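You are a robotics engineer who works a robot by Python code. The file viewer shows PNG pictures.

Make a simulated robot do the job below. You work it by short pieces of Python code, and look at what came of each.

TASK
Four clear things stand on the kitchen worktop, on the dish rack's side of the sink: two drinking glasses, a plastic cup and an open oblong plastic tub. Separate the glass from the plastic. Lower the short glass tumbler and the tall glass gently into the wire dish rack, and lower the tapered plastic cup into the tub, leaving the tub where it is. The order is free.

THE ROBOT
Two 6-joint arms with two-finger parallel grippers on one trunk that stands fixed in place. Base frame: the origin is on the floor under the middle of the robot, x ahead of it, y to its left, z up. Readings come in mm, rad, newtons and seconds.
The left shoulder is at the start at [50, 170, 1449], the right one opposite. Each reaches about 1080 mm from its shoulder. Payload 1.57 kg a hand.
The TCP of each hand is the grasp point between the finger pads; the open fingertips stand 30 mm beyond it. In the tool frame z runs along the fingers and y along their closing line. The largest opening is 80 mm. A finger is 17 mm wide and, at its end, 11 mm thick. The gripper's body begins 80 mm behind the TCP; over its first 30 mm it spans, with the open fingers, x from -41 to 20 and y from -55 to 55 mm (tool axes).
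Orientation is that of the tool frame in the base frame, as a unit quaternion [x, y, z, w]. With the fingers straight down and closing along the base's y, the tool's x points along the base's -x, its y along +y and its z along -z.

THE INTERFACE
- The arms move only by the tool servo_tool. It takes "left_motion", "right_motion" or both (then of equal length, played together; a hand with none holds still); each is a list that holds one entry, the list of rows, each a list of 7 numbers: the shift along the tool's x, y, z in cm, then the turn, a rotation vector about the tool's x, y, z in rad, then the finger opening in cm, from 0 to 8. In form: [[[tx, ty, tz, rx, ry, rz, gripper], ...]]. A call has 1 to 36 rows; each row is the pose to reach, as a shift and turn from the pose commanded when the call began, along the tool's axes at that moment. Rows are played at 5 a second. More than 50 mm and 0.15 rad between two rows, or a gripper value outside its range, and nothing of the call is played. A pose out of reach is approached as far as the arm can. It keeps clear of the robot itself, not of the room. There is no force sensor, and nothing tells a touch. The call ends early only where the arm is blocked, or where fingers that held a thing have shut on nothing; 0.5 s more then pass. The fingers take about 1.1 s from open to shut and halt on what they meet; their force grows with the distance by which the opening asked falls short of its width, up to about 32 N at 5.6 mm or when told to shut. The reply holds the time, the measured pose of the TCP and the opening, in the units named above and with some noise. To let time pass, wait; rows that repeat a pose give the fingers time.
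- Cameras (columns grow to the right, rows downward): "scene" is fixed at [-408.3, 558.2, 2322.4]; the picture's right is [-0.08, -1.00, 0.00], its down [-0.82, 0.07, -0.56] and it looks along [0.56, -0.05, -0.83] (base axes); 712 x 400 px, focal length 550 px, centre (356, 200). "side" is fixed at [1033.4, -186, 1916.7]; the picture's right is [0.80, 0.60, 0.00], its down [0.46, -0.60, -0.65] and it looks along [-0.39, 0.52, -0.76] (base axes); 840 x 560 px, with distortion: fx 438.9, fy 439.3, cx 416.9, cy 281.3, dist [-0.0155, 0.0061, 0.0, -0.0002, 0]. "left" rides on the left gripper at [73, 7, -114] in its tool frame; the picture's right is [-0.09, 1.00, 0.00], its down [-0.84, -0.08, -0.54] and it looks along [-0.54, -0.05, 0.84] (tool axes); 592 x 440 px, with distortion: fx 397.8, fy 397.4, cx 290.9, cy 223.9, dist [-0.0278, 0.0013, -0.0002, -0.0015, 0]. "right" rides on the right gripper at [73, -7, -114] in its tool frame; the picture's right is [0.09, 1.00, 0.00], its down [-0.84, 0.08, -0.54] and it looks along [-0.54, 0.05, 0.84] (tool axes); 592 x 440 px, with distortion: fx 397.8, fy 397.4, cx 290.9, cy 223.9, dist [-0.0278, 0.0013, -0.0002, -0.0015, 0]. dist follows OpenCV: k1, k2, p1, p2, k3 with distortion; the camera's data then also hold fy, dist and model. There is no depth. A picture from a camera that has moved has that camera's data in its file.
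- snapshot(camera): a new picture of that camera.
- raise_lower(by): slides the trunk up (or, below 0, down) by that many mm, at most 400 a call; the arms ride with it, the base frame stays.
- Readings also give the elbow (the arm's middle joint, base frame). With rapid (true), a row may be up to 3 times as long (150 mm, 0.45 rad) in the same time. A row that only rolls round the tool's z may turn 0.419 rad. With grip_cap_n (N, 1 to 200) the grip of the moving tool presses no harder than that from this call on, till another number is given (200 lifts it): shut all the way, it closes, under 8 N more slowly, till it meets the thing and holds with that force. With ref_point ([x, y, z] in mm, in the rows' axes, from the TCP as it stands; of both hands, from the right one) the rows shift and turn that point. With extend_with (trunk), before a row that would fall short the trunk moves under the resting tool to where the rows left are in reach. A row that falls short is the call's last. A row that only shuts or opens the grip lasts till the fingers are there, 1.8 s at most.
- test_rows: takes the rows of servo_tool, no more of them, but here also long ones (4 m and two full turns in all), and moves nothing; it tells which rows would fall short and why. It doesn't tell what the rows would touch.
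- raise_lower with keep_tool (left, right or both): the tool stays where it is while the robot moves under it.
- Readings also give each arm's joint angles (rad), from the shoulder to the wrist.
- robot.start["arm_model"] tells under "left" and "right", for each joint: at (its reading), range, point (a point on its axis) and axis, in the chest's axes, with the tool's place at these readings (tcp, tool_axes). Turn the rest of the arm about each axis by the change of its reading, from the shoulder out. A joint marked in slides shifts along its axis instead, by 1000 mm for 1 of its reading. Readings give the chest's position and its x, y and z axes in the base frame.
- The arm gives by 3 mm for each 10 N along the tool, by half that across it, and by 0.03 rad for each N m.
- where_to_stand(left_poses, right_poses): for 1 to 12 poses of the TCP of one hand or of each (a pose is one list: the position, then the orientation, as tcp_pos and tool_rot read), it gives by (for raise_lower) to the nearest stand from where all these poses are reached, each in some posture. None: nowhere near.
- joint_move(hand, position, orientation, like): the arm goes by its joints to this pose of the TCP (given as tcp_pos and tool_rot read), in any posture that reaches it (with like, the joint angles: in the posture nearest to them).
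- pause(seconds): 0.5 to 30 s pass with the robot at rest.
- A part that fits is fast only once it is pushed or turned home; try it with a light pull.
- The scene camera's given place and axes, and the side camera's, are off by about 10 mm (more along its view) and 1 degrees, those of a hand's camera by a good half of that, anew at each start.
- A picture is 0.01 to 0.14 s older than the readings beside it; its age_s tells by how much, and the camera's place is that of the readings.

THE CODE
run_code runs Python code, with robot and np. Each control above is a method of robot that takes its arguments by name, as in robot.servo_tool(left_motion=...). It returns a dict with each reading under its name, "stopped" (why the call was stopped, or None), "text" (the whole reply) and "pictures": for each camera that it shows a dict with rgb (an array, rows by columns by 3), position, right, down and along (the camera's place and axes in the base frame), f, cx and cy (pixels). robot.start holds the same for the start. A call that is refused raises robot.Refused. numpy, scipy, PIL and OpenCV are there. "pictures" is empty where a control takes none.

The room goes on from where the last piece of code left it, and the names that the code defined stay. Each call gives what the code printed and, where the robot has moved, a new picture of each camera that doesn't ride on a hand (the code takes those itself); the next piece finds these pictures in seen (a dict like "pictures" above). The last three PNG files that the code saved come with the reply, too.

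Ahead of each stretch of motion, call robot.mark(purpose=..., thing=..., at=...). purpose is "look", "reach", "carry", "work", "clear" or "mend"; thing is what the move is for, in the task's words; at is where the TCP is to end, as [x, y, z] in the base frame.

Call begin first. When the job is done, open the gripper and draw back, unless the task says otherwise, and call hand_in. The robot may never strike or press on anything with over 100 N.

Request:
begin()

```text
The code runs in /workdir/runs/start0.
clock: 0.0
left_tcp_pos: [794.3, 170.4, 1227.8]
left_tool_rot: [0.0, 1.0, 0.0, 0.0]
left_finger_gap: 80.1
left_joint angles: [0.0, 0.0, 0.176, 0.168, 0.0, -1.571, 0.0]
left_elbow: [689.4, 170.1, 1450.6]
right_tcp_pos: [793.1, -170.4, 1228.0]
right_tool_rot: [0.001, 1.0, 0.0, -0.001]
right_finger_gap: 79.9
right_joint angles: [0.0, 0.0, 0.148, 0.194, 0.0, -1.571, 0.0]
right_elbow: [695.2, -170.5, 1448.8]
trunk travel left (down, up): [-954.0, 16.0]
chest position: [0.7, 0.0, 1447.7]
chest axes: [[1.0, 0.0, -0.0009], [0.0, 1.0, 0.0], [0.0009, 0.0, 1.0]]
at 0 s; pictures: scene, side
```

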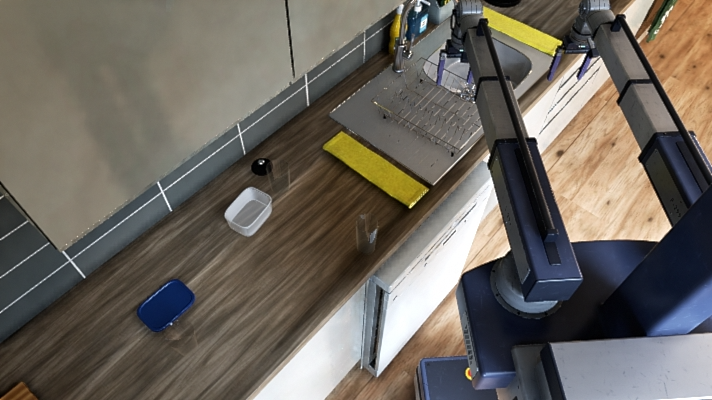

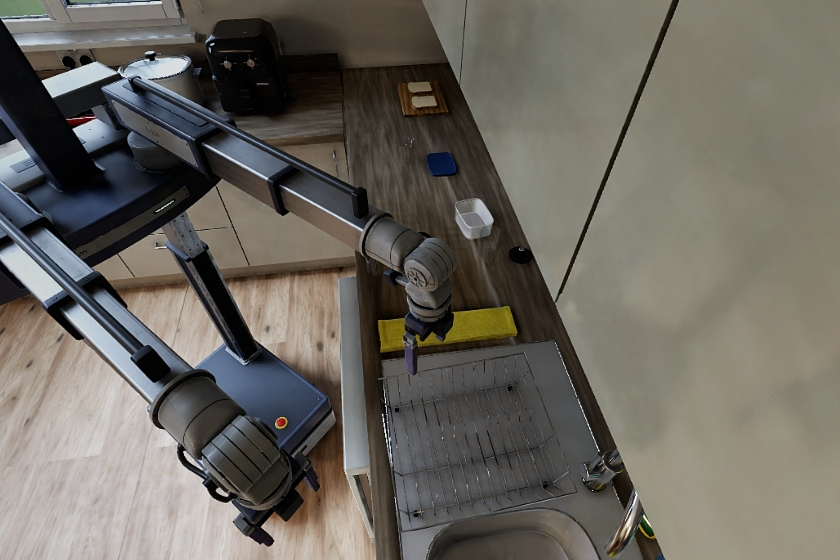

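```python
from PIL import Image
import json
s=robot.start
print(s.keys())
print(s['text'])
print(s['arm_model'])
for k,p in s['pictures'].items():
    print(k,{a:b for a,b in p.items() if a!='rgb'})
sc=s['pictures']['scene']['rgb']; sd=s['pictures']['side']['rgb']
Image.fromarray(sc).crop((100,100,450,400)).resize((1400,1200),Image.BICUBIC).save('a.png')
Image.fromarray(sd).crop((330,90,590,370)).resize((1300,1400),Image.BICUBIC).save('b.png')
```

```text
dict_keys(['stopped', 'text', 'clock', 'left_tcp_pos', 'left_tool_rot', 'left_finger_gap', 'left_joint angles', 'left_elbow', 'right_tcp_pos', 'right_tool_rot', 'right_finger_gap', 'right_joint angles', 'right_elbow', 'trunk travel left (down, up)', 'chest position', 'chest axes', 'pictures', 'arm_model'])
clock: 0.0
left_tcp_pos: [794.3, 170.4, 1227.8]
left_tool_rot: [0.0, 1.0, 0.0, 0.0]
left_finger_gap: 80.1
left_joint angles: [0.0, 0.0, 0.176, 0.168, 0.0, -1.571, 0.0]
left_elbow: [689.4, 170.1, 1450.6]
right_tcp_pos: [793.1, -170.4, 1228.0]
right_tool_rot: [0.001, 1.0, 0.0, -0.001]
right_finger_gap: 79.9
right_joint angles: [0.0, 0.0, 0.148, 0.194, 0.0, -1.571, 0.0]
right_elbow: [695.2, -170.5, 1448.8]
trunk travel left (down, up): [-954.0, 16.0]
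chest position: [0.7, 0.0, 1447.7]
chest axes: [[1.0, 0.0, -0.0009], [0.0, 1.0, 0.0], [0.0009, 0.0, 1.0]]
{'left': {'at': [0.0, 0.0, 0.17541, 0.16703, -0.00035, -1.57045, 0.00035], 'range': [[-1.8675, 1.8675], [0.0, 0.0], [0.0, 0.24435], [0.0, 0.24435], [-2.86234, 2.86234], [-2.00713, 2.00713], [-3.00197, 3.00197]], 'point': [[48.8, 170.0, -109.3], [48.7, 170.0, 0.7], [504.1, 170.0, 1.2], [691.1, 170.0, 1.3], [691.1, 170.0, 1.3], [791.1, 170.0, 1.4], [791.2, 170.0, -63.6]], 'axis': [[-0.0009, 0.0, 1.0], [0.0, 0.0, 0.0], [1.0, -0.0001, 0.0009], [1.0, -0.0001, 0.0009], [-1.0, 0.0001, -0.0009], [0.0, -1.0, -0.0003], [-0.0013, -0.0003, 1.0]], 'slides': [False, False, True, True, False, False, False], 'tcp': [791.4, 170.0, -218.6], 'tool_axes': [[-1.0, -0.0003, -0.0013], [-0.0003, 1.0, 0.0003], [0.0013, 0.0003, -1.0]]}, 'right': {'at': [0.0, 0.0, 0.14818, 0.19426, 0.0, -1.5708, 0.0], 'range': [[-1.8675, 1.8675], [0.0, 0.0], [0.0, 0.24435], [0.0, 0.24435], [-2.86234, 2.86234], [-2.00713, 2.00713], [-3.00197, 3.00197]], 'point': [[48.8, -170.0, -109.3], [48.7, -170.0, 0.7], [476.9, -170.0, 1.1], [691.2, -170.0, 1.3], [691.2, -170.0, 1.3], [791.2, -170.0, 1.4], [791.3, -170.0, -63.6]], 'axis': [[0.0009, 0.0, -1.0], [0.0, 0.0, 0.0], [1.0, 0.0, 0.0009], [1.0, 0.0, 0.0009], [1.0, 0.0, 0.0009], [0.0, -1.0, 0.0001], [0.0009, -0.0001, -1.0]], 'slides': [False, False, True, True, False, False, False], 'tcp': [791.4, -170.0, -218.6], 'tool_axes': [[-1.0, 0.0001, -0.0009], [0.0001, 1.0, -0.0001], [0.0009, -0.0001, -1.0]]}}
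scene {'position': array([-408.3,  558.2, 2322.4]), 'right': array([-0.0805, -0.9968,  0.    ]), 'down': array([-0.8248,  0.0666, -0.5615]), 'along': array([ 0.5597, -0.0452, -0.8275]), 'f': 549.5, 'cx': 356.0, 'cy': 200.0, 'age_s': 0.051}
right {'position': array([ 720.7, -176. , 1342.3]), 'right': array([-9.070e-02,  9.959e-01,  9.000e-04]), 'down': array([0.8371, 0.0758, 0.5417]), 'along': array([ 0.5394,  0.0499, -0.8405]), 'f': 397.8, 'cx': 290.9, 'cy': 223.9, 'fy': 397.4, 'dist': array([-0.0278,  0.0013, -0.0002, -0.0015,  0.    ]), 'model': 'radial', 'age_s': 0.023}
left {'position': array([ 721.6,  176.5, 1341.6]), 'right': array([ 9.230e-02,  9.958e-01, -5.000e-04]), 'down': array([ 0.8364, -0.0772,  0.5426]), 'along': array([ 0.5403, -0.0505, -0.84  ]), 'f': 397.8, 'cx': 290.9, 'cy': 223.9, 'fy': 397.4, 'dist': array([-0.0278,  0.0013, -0.0002, -0.0015,  0.    ]), 'model': 'radial', 'age_s': 0.047}
side {'position': array([1033.4, -186. , 1916.7]), 'right': array([0.7978, 0.6029, 0.    ]), 'down': array([ 0.4569, -0.6045, -0.6525]), 'along': array([-0.3934,  0.5206, -0.7578]), 'f': 438.9, 'cx': 416.9, 'cy': 281.3, 'fy': 439.3, 'dist': array([-0.0155,  0.0061,  0.    , -0.0002,  0.    ]), 'model': 'radial', 'age_s': 0.067}
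at 0 s; pictures: a.png, b.png
```

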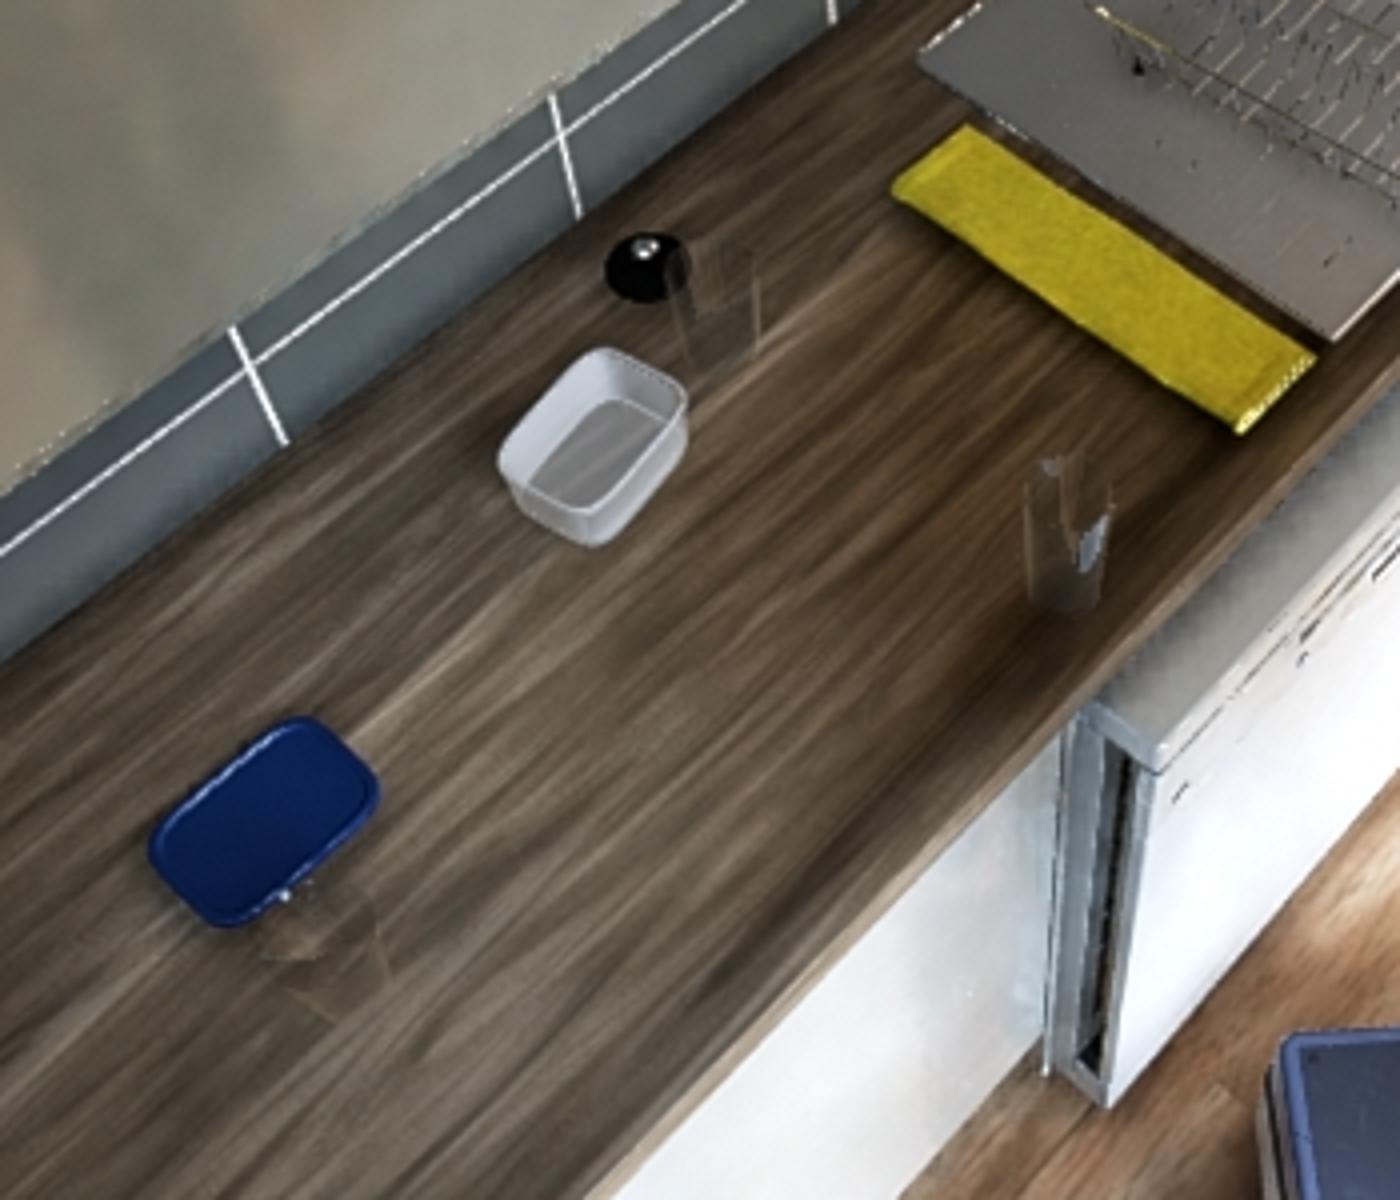

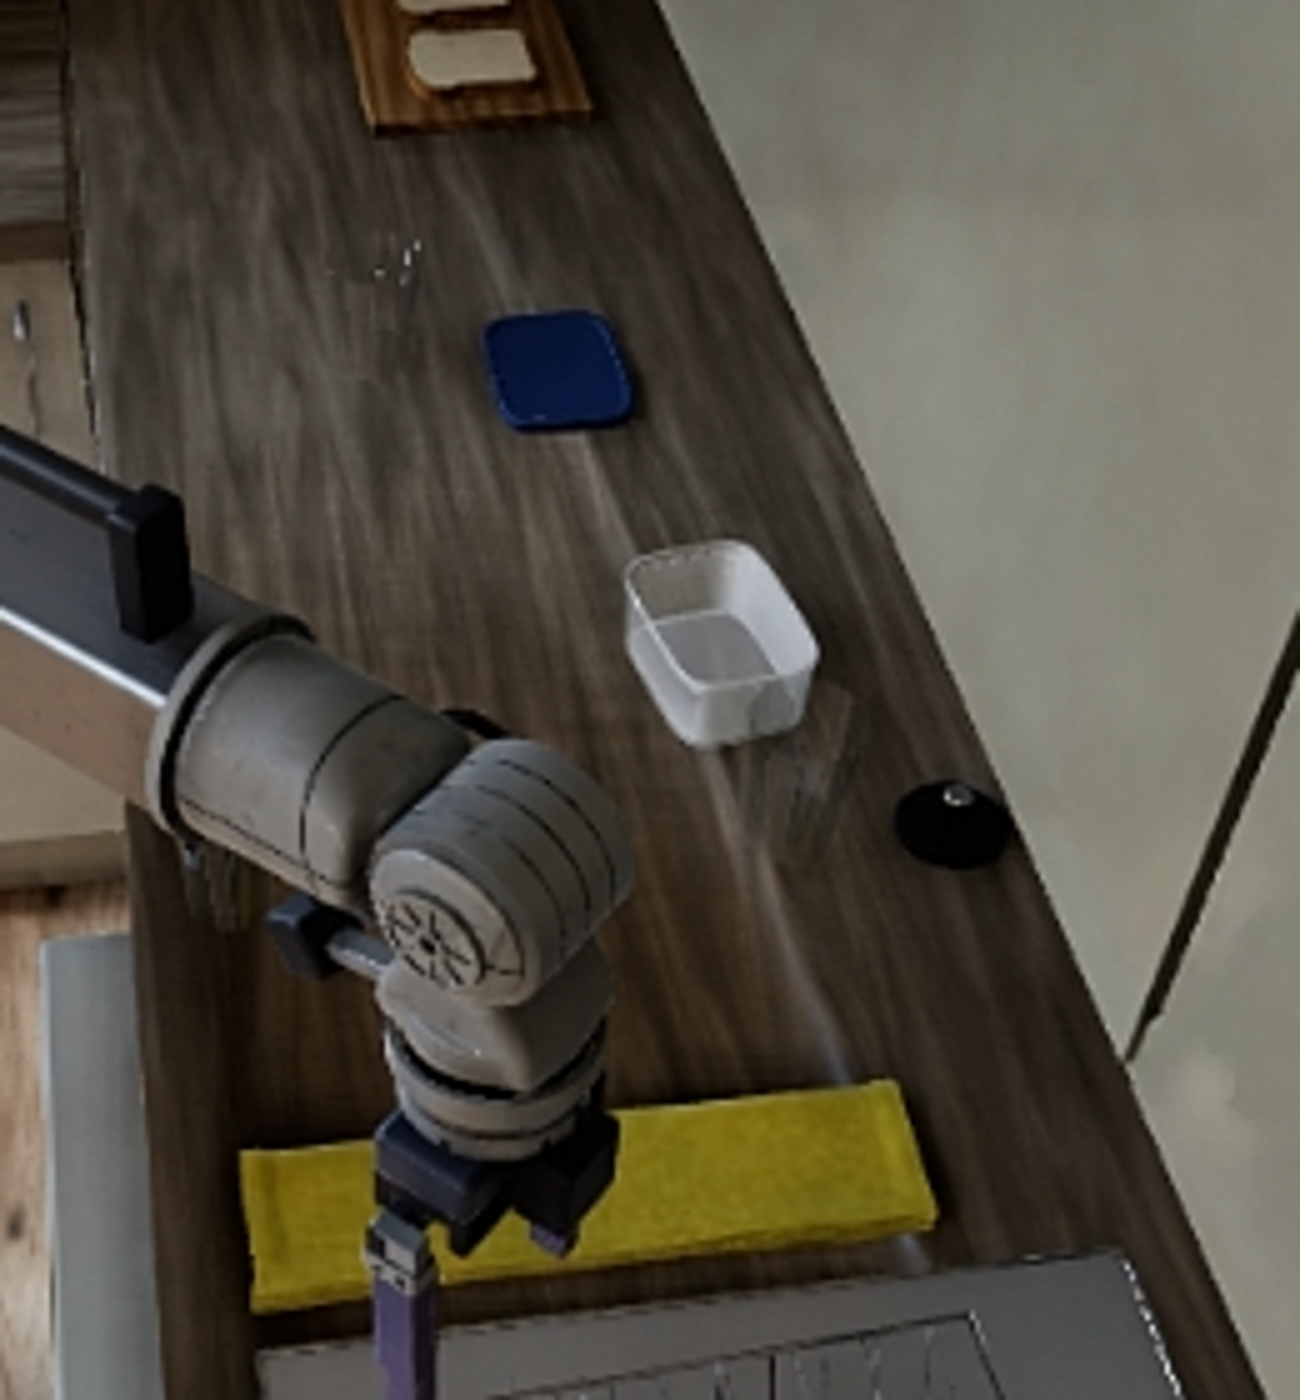

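```python
import cv2
def snap(cam,n=1):
    ims=[]
    for i in range(n):
        r=robot.snapshot(camera=cam)
        p=r['pictures'][cam]; ims.append(p['rgb'].astype(np.float32))
    p=dict(p); p['avg']=np.mean(ims,0); p['rgb']=np.clip(p['avg']+.5,0,255).astype(np.uint8); p['read']={k:v for k,v in r.items() if k not in('pictures',)}
    return p
P0={c:snap(c,6) for c in ['scene','side','left','right']}
print(P0['left']['read']['text'])
Image.fromarray(P0['left']['rgb']).resize((1184,880),Image.BICUBIC).save('a.png')
Image.fromarray(P0['right']['rgb']).resize((1184,880),Image.BICUBIC).save('b.png')
Image.fromarray(P0['side']['rgb']).crop((340,300,660,560)).resize((1280,1040),Image.BICUBIC).save('c.png')
```

```text
taken
at 0 s; pictures: a.png, b.png, c.png
```

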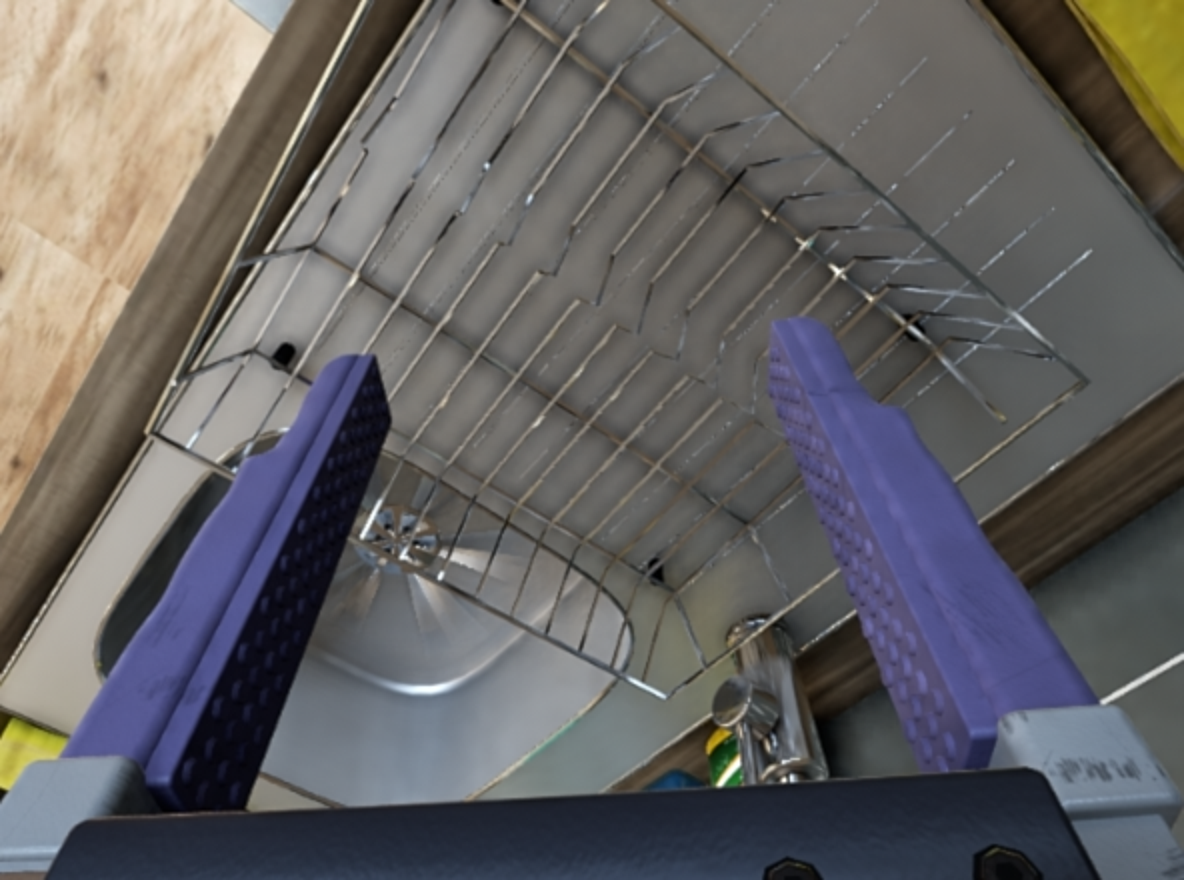

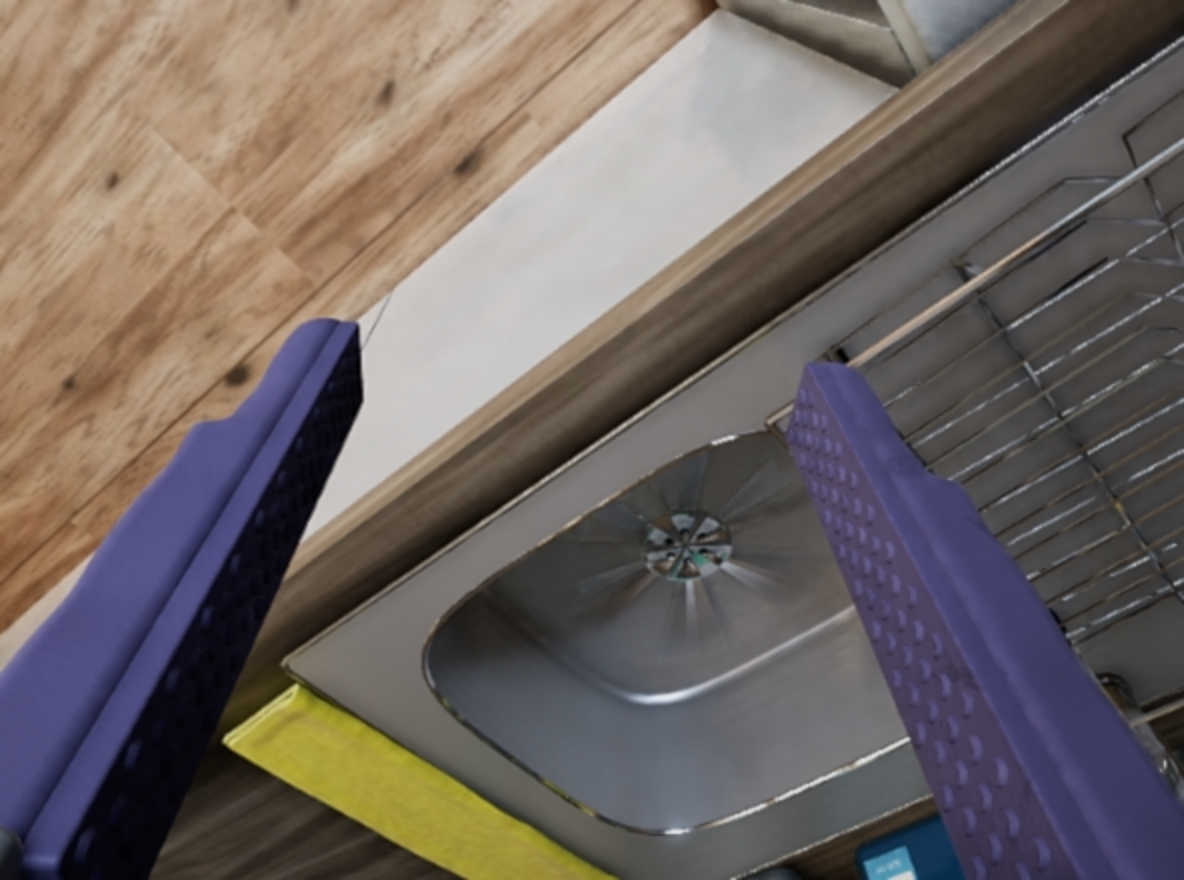

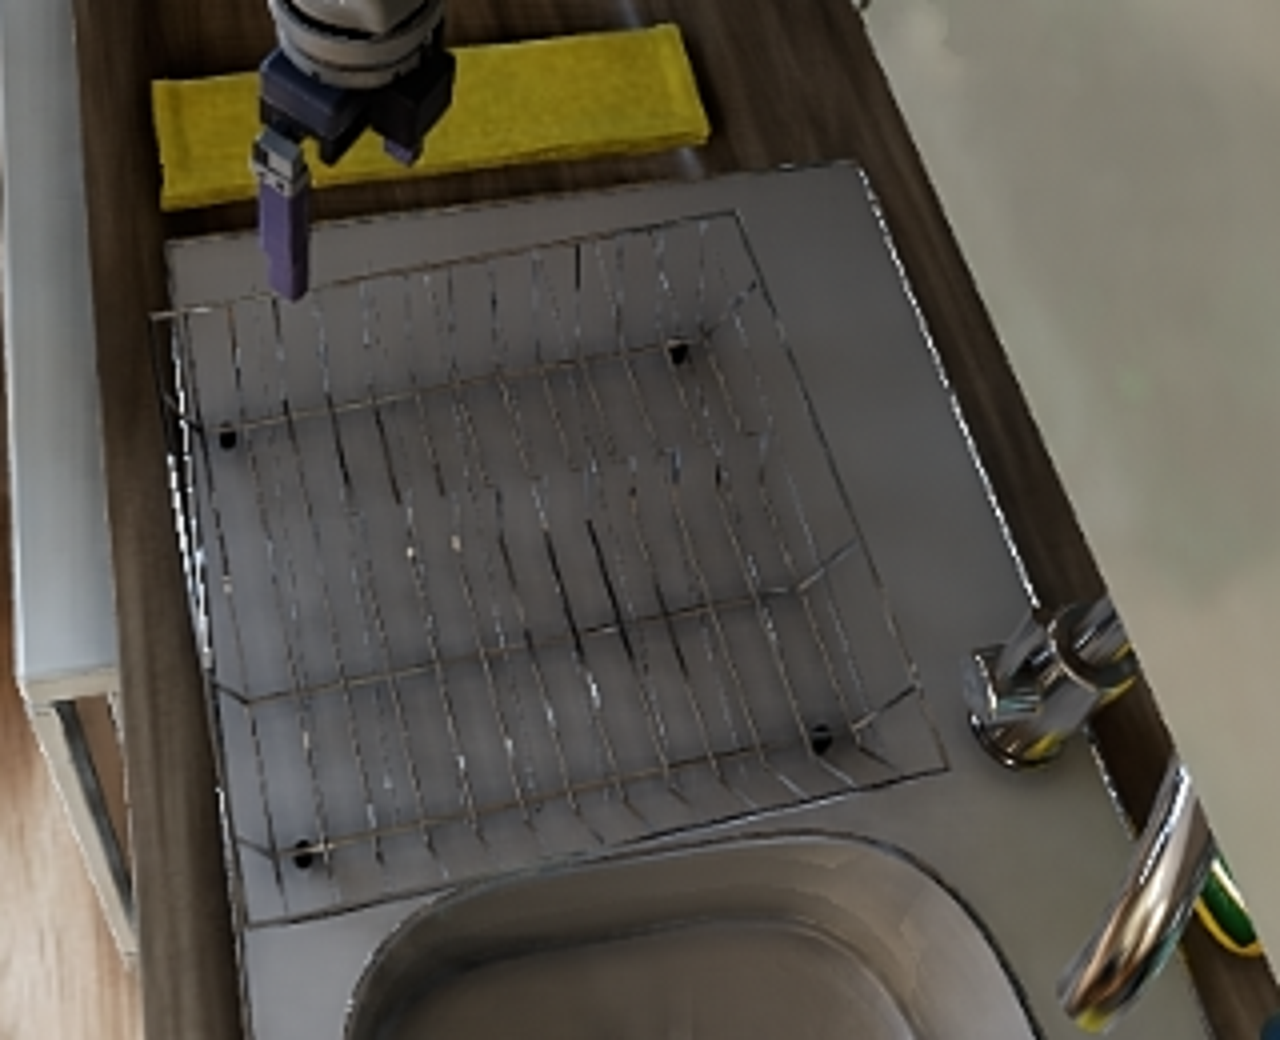

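```python
from scipy.spatial.transform import Rotation as R
from scipy.optimize import least_squares
from PIL import ImageDraw
def Kd(p):
    return np.array([[p['f'],0,p['cx']],[0,p.get('fy',p['f']),p['cy']],[0,0,1.]]), np.array(p.get('dist',np.zeros(5)),float)
def Rm(p):
    M=np.array([p['right'],p['down'],p['along']],float); u,_,v=np.linalg.svd(M); return u@v
def proj(p,X):
    X=np.atleast_2d(np.array(X,float)); K,d=Kd(p)
    Y=(X-np.array(p['position']))@Rm(p).T
    return cv2.projectPoints(Y,np.zeros(3),np.zeros(3),K,d)[0].reshape(-1,2)
def ray(p,uv):
    K,d=Kd(p); n=cv2.undistortPoints(np.array([[uv]],float),K,d).reshape(2)
    v=Rm(p).T@np.array([n[0],n[1],1]); return v/np.linalg.norm(v)
def onz(p,uv,z):
    v=ray(p,uv); o=np.array(p['position']); return o+v*(z-o[2])/v[2]
def tri(obs):
    A=np.zeros((3,3));b=np.zeros(3)
    for p,uv in obs:
        v=ray(p,uv);M=np.eye(3)-np.outer(v,v);A+=M;b+=M@np.array(p['position'])
    X=np.linalg.solve(A,b)
    return X,[np.round(proj(p,X)[0]-uv,1) for p,uv in obs]
def zoom(p,box,k,name=None,gain=1,pts=None,lines=None,step=10,gamma=1):
    a=p['avg'] if 'avg' in p else p['rgb'].astype(np.float32)
    x0,y0,x1,y1=box
    c=a[y0:y1,x0:x1]
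    c=cv2.resize(c,None,fx=k,fy=k,interpolation=cv2.INTER_CUBIC)
    c=np.clip(255*np.clip(c*gain/255,0,1)**gamma,0,255).astype(np.uint8)
    im=Image.fromarray(c);d=ImageDraw.Draw(im)
    T=lambda u,v:((u-x0+.5)*k,(v-y0+.5)*k)
    for u in range((x0//step+1)*step,x1,step):
        x=T(u,0)[0]; d.line([x,0,x,8],fill=(0,255,255)); d.text((x+2,8),str(u),fill=(0,255,255))
    for v in range((y0//step+1)*step,y1,step):
        y=T(0,v)[1]; d.line([0,y,8,y],fill=(0,255,255)); d.text((10,y-5),str(v),fill=(0,255,255))
    if pts is not None:
        for u,v in pts:
            x,y=T(u,v); d.ellipse([x-2,y-2,x+2,y+2],fill=(255,0,0))
    if lines is not None:
        for L in lines: d.line([T(u,v) for u,v in L],fill=(0,255,0))
    if name: im.save(name)
    return im
np.set_printoptions(suppress=True,precision=3)
zoom(P0['scene'],(310,40,510,220),7,'a.png',gain=1.2)
zoom(P0['side'],(365,290,605,550),5,'b.png',gain=1.6)
zoom(P0['scene'],(400,0,600,130),7,'c.png',gain=1.2)
```

```text
at 0 s; pictures: a.png, b.png, c.png
```

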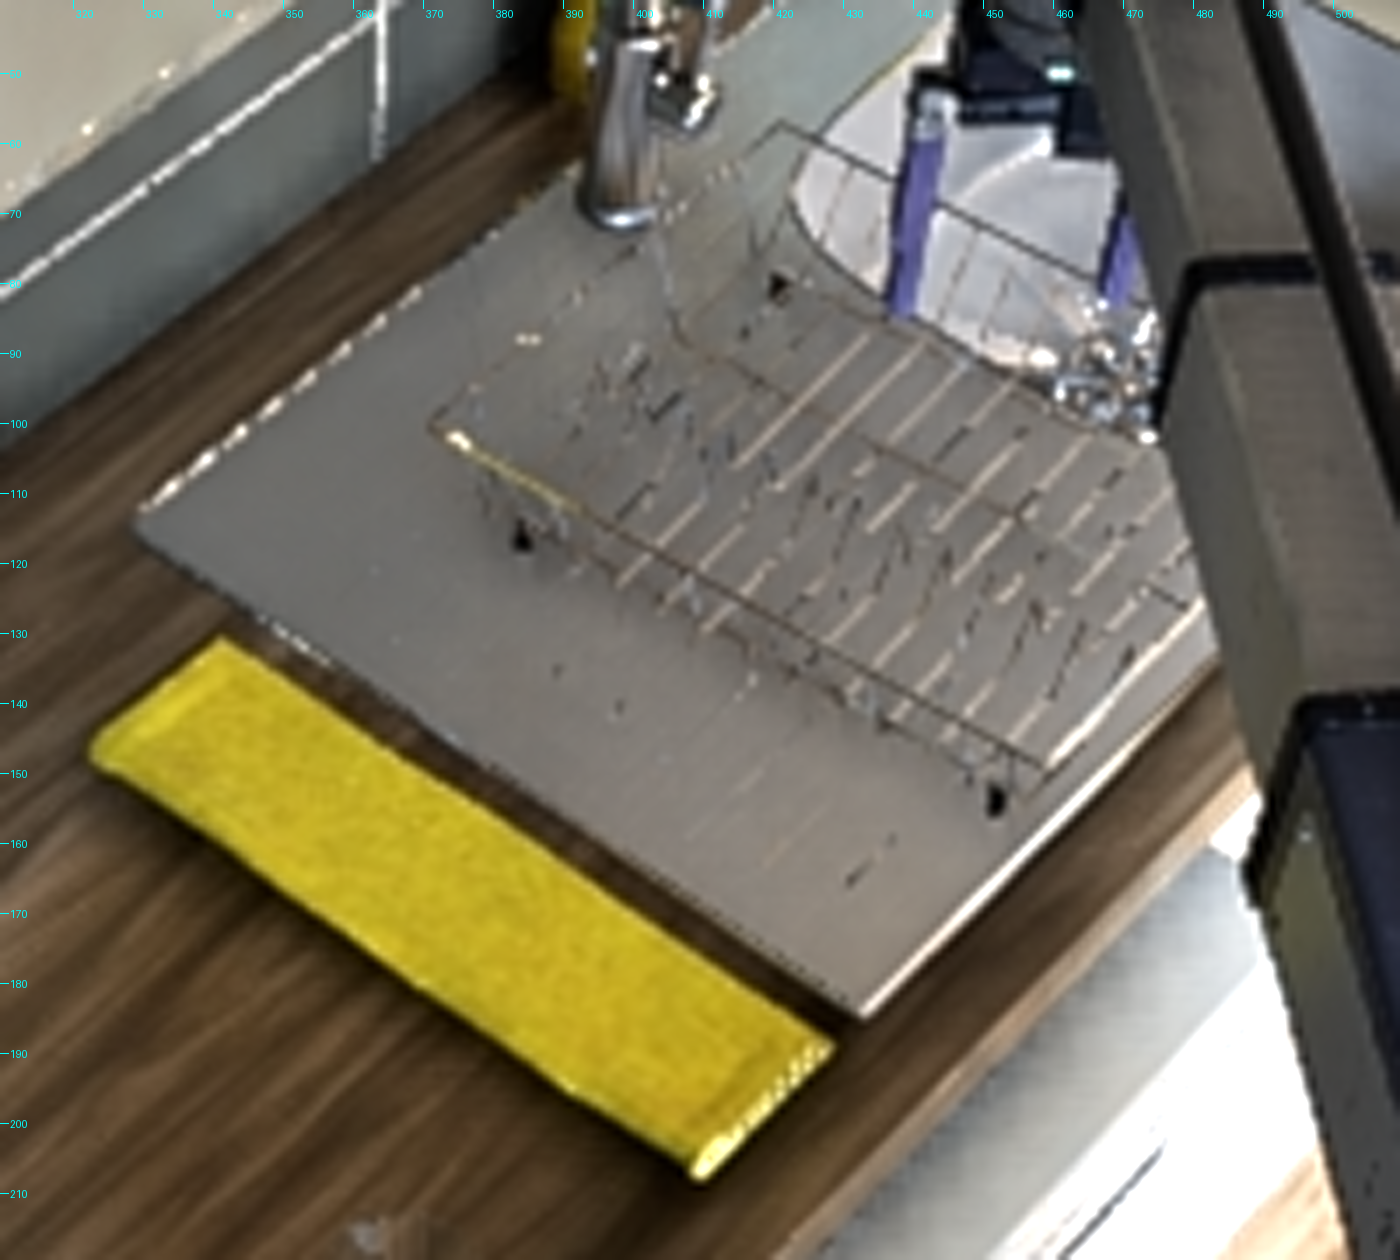

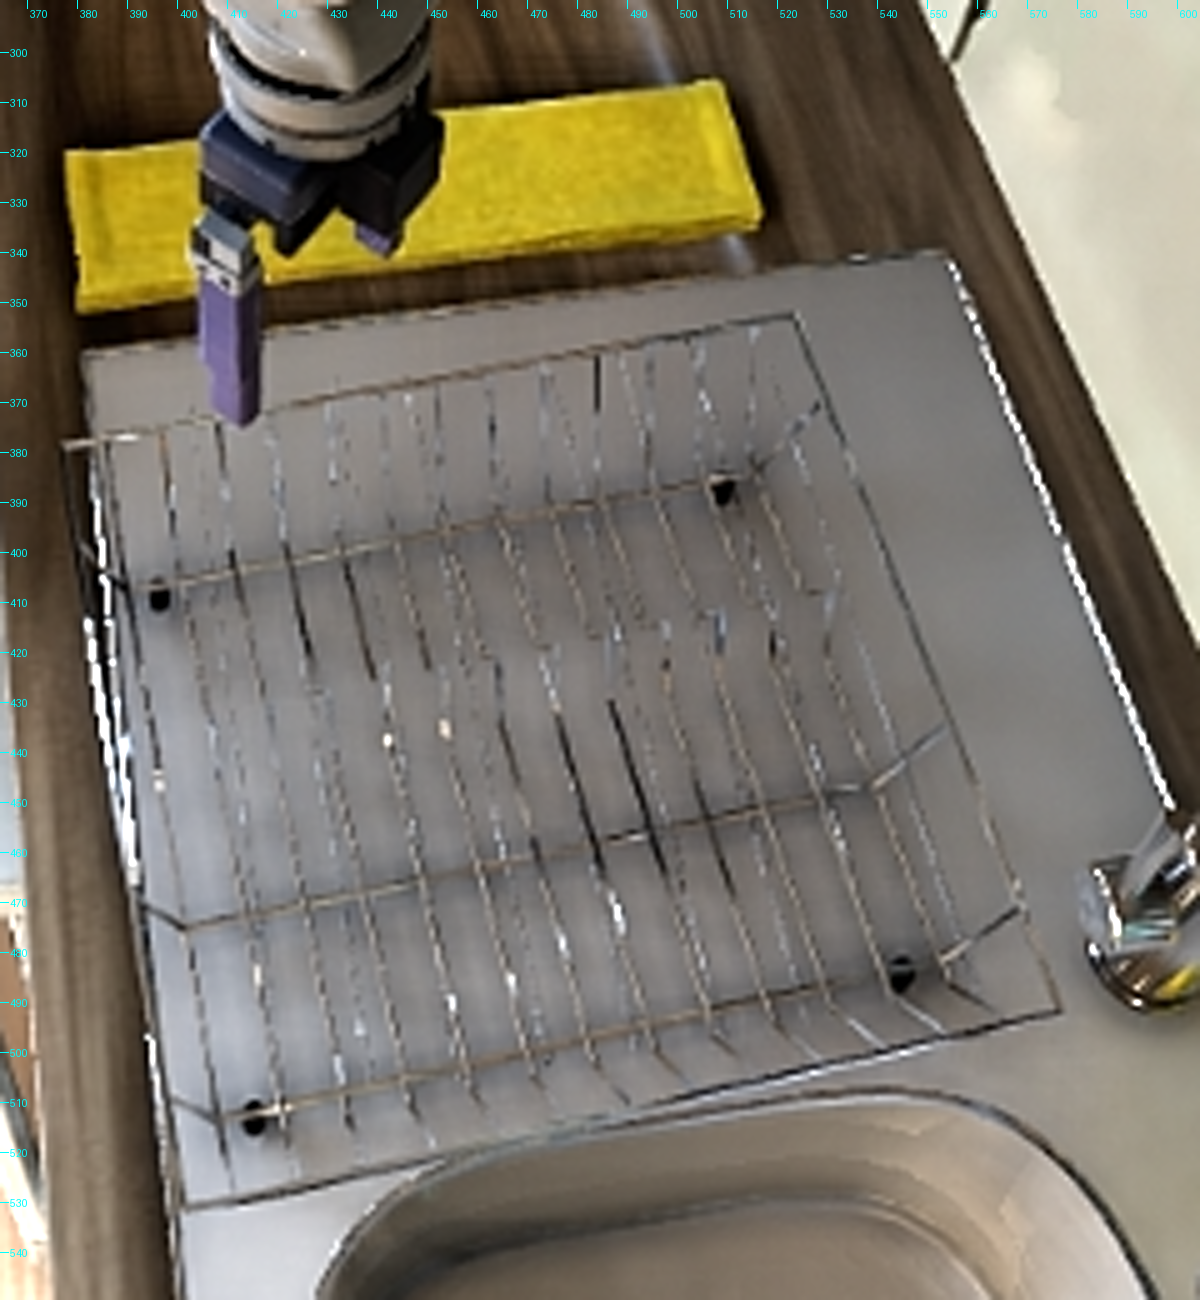

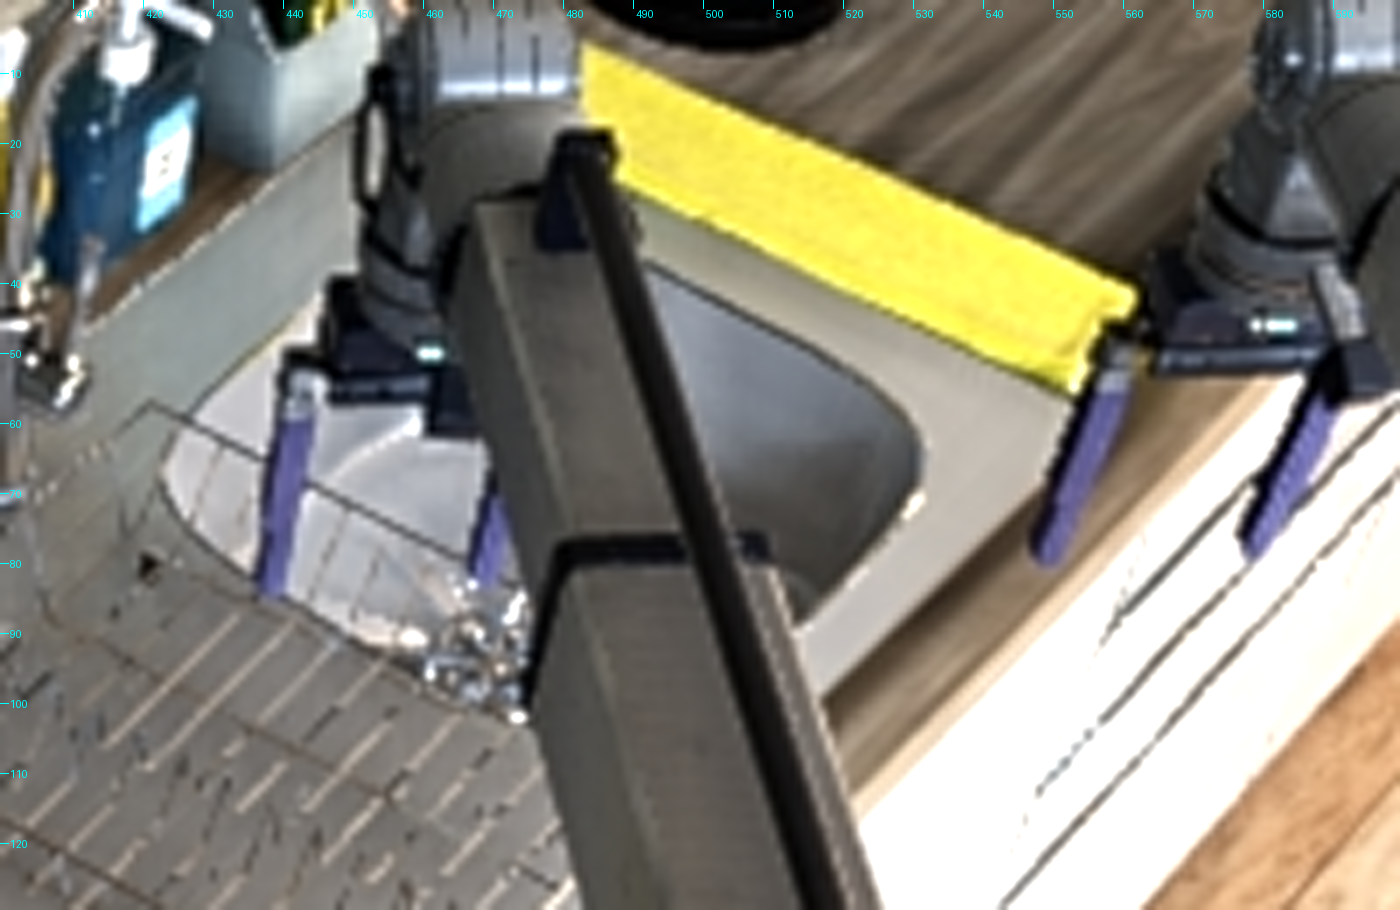

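```python
zoom(P0['left'],(50,0,330,360),4,'a.png',gain=1.2,step=20)
zoom(P0['left'],(280,0,592,360),4,'b.png',gain=1.2,step=20)
zoom(P0['right'],(300,40,592,360),4,'c.png',gain=1.4,step=20)
```

```text
at 0 s; pictures: a.png, b.png, c.png
```

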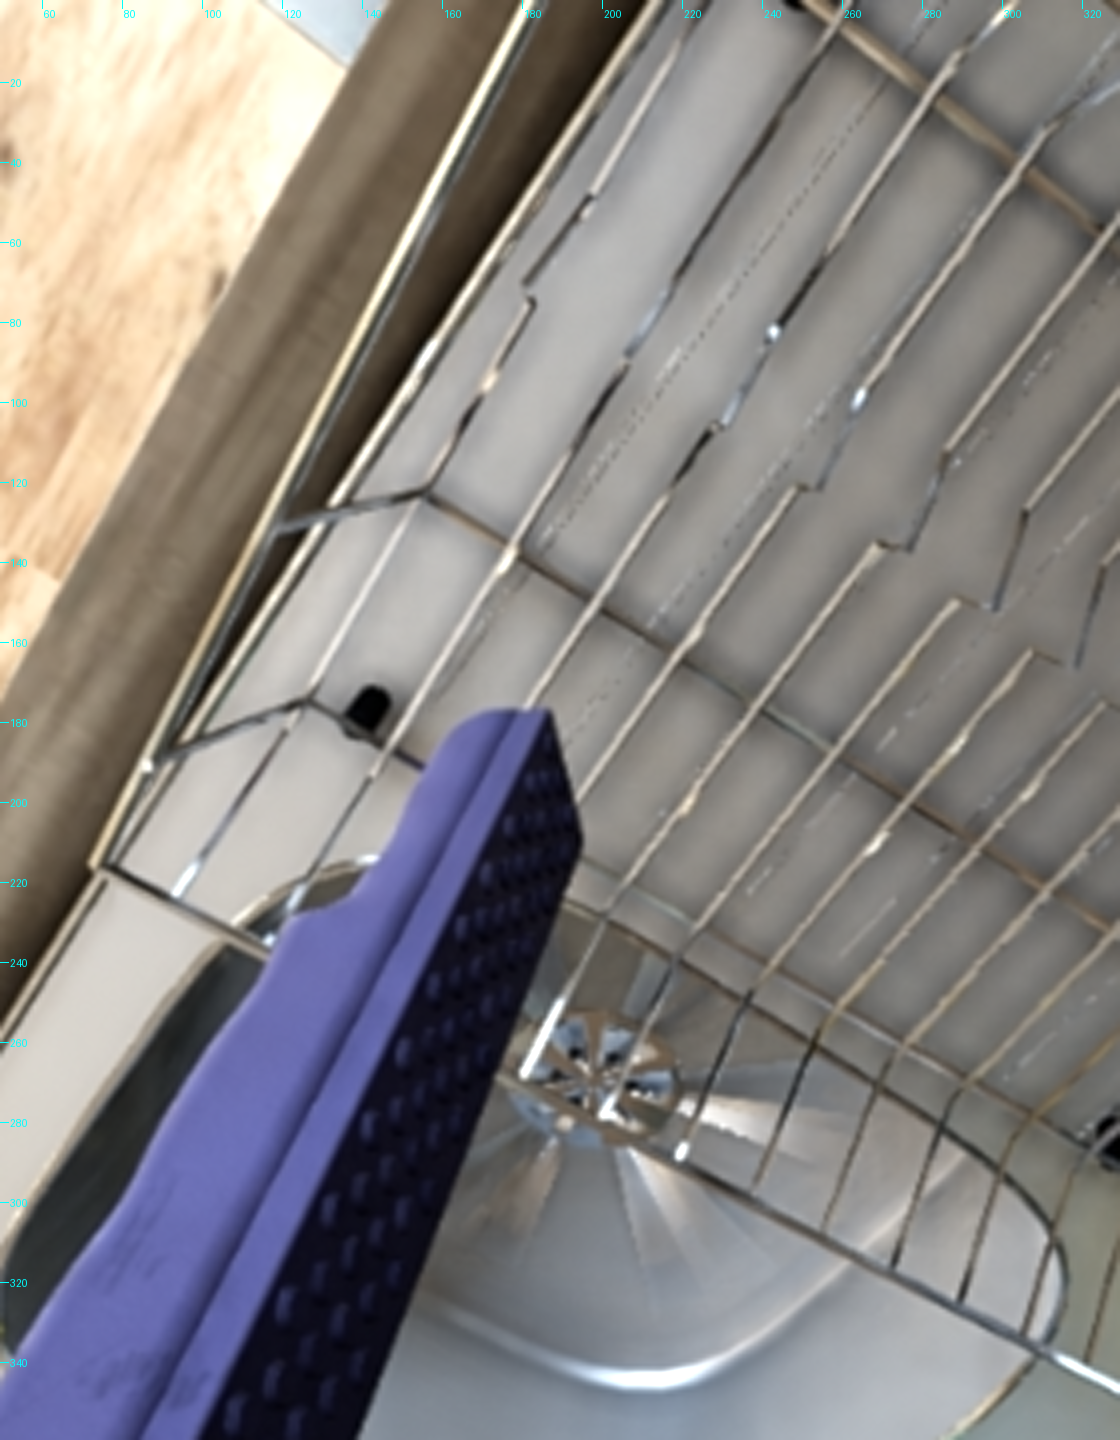

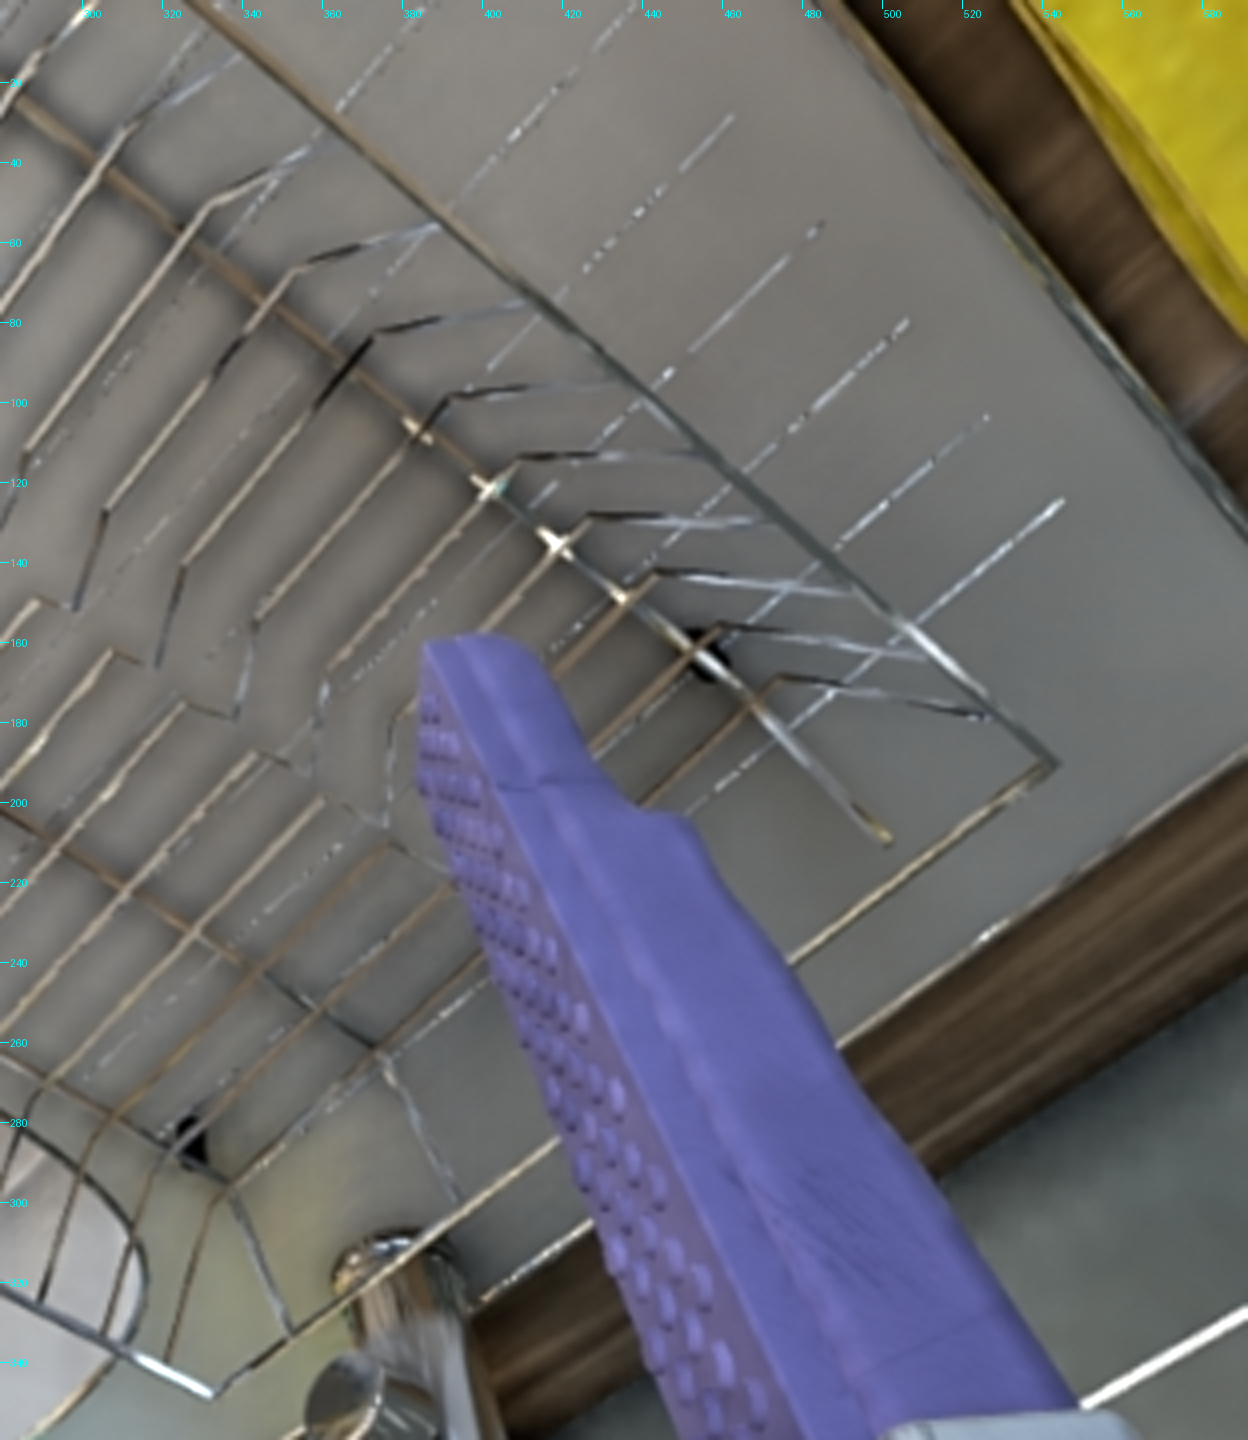

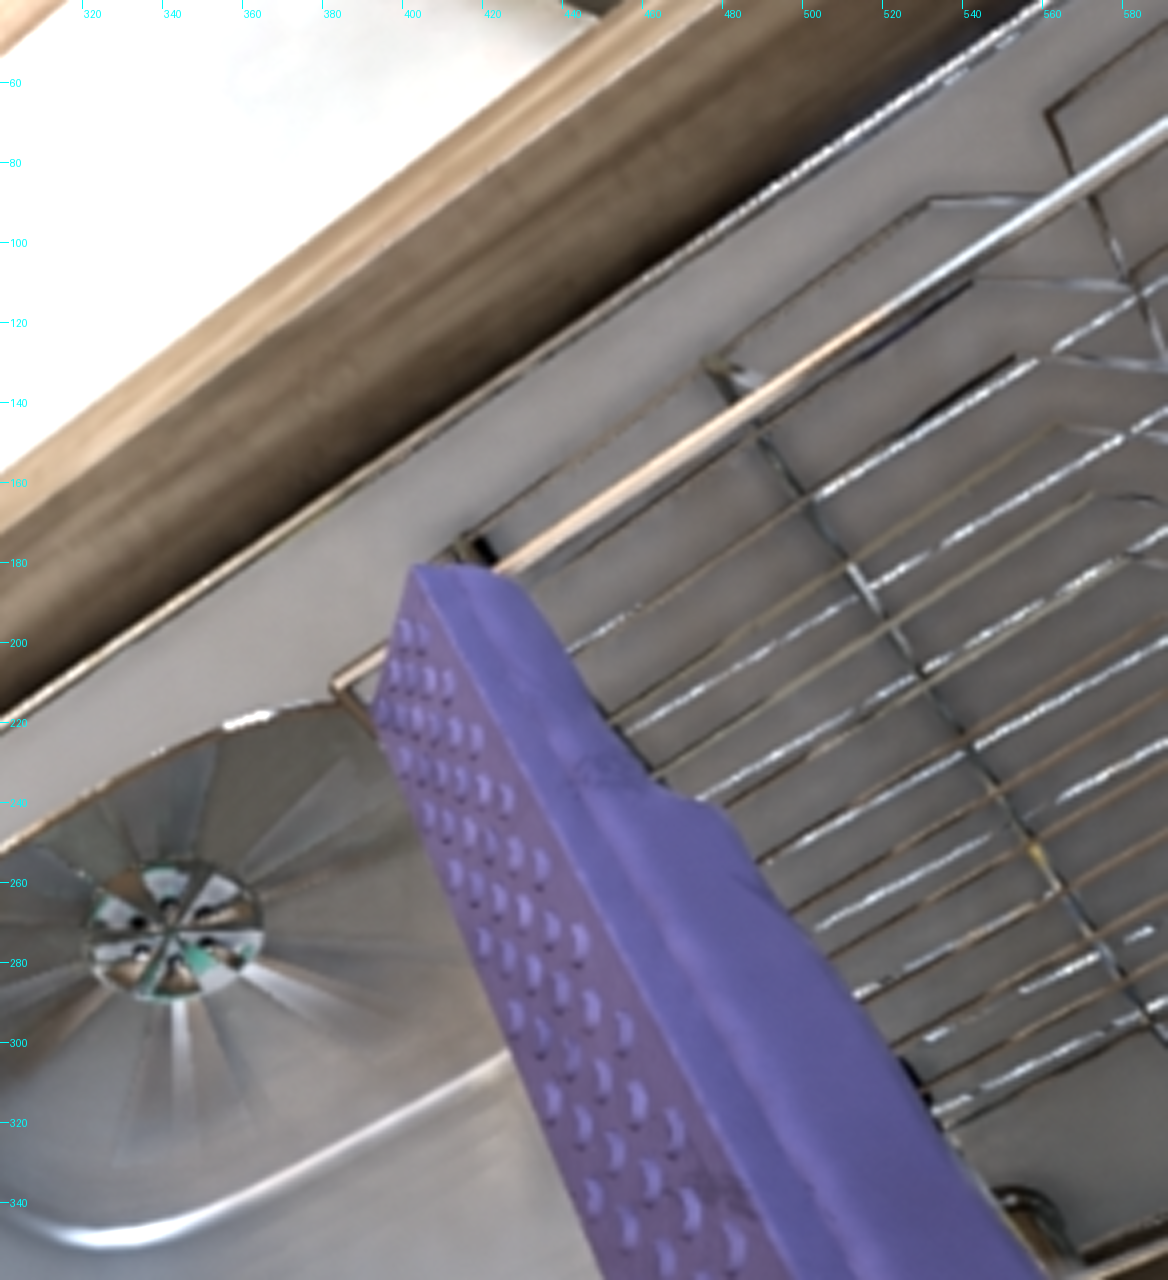

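```python
zoom(P0['scene'],(210,140,310,245),12,'d.png',gain=1.5)
zoom(P0['side'],(440,185,545,280),12,'e.png',gain=2)
a=zoom(P0['scene'],(125,265,215,365),8,None,gain=1.7)
b=zoom(P0['side'],(380,110,470,210),8,None,gain=2.5)
c=zoom(P0['scene'],(345,200,390,265),10,None,gain=2)
d=zoom(P0['side'],(350,230,400,295),10,None,gain=3)
im=Image.new('RGB',(1440,1450)); im.paste(a,(0,0)); im.paste(b,(720,0)); im.paste(c,(0,800)); im.paste(d,(720,800)); im.save('f.png')
```

```text
at 0 s; pictures: d.png, e.png, f.png
```

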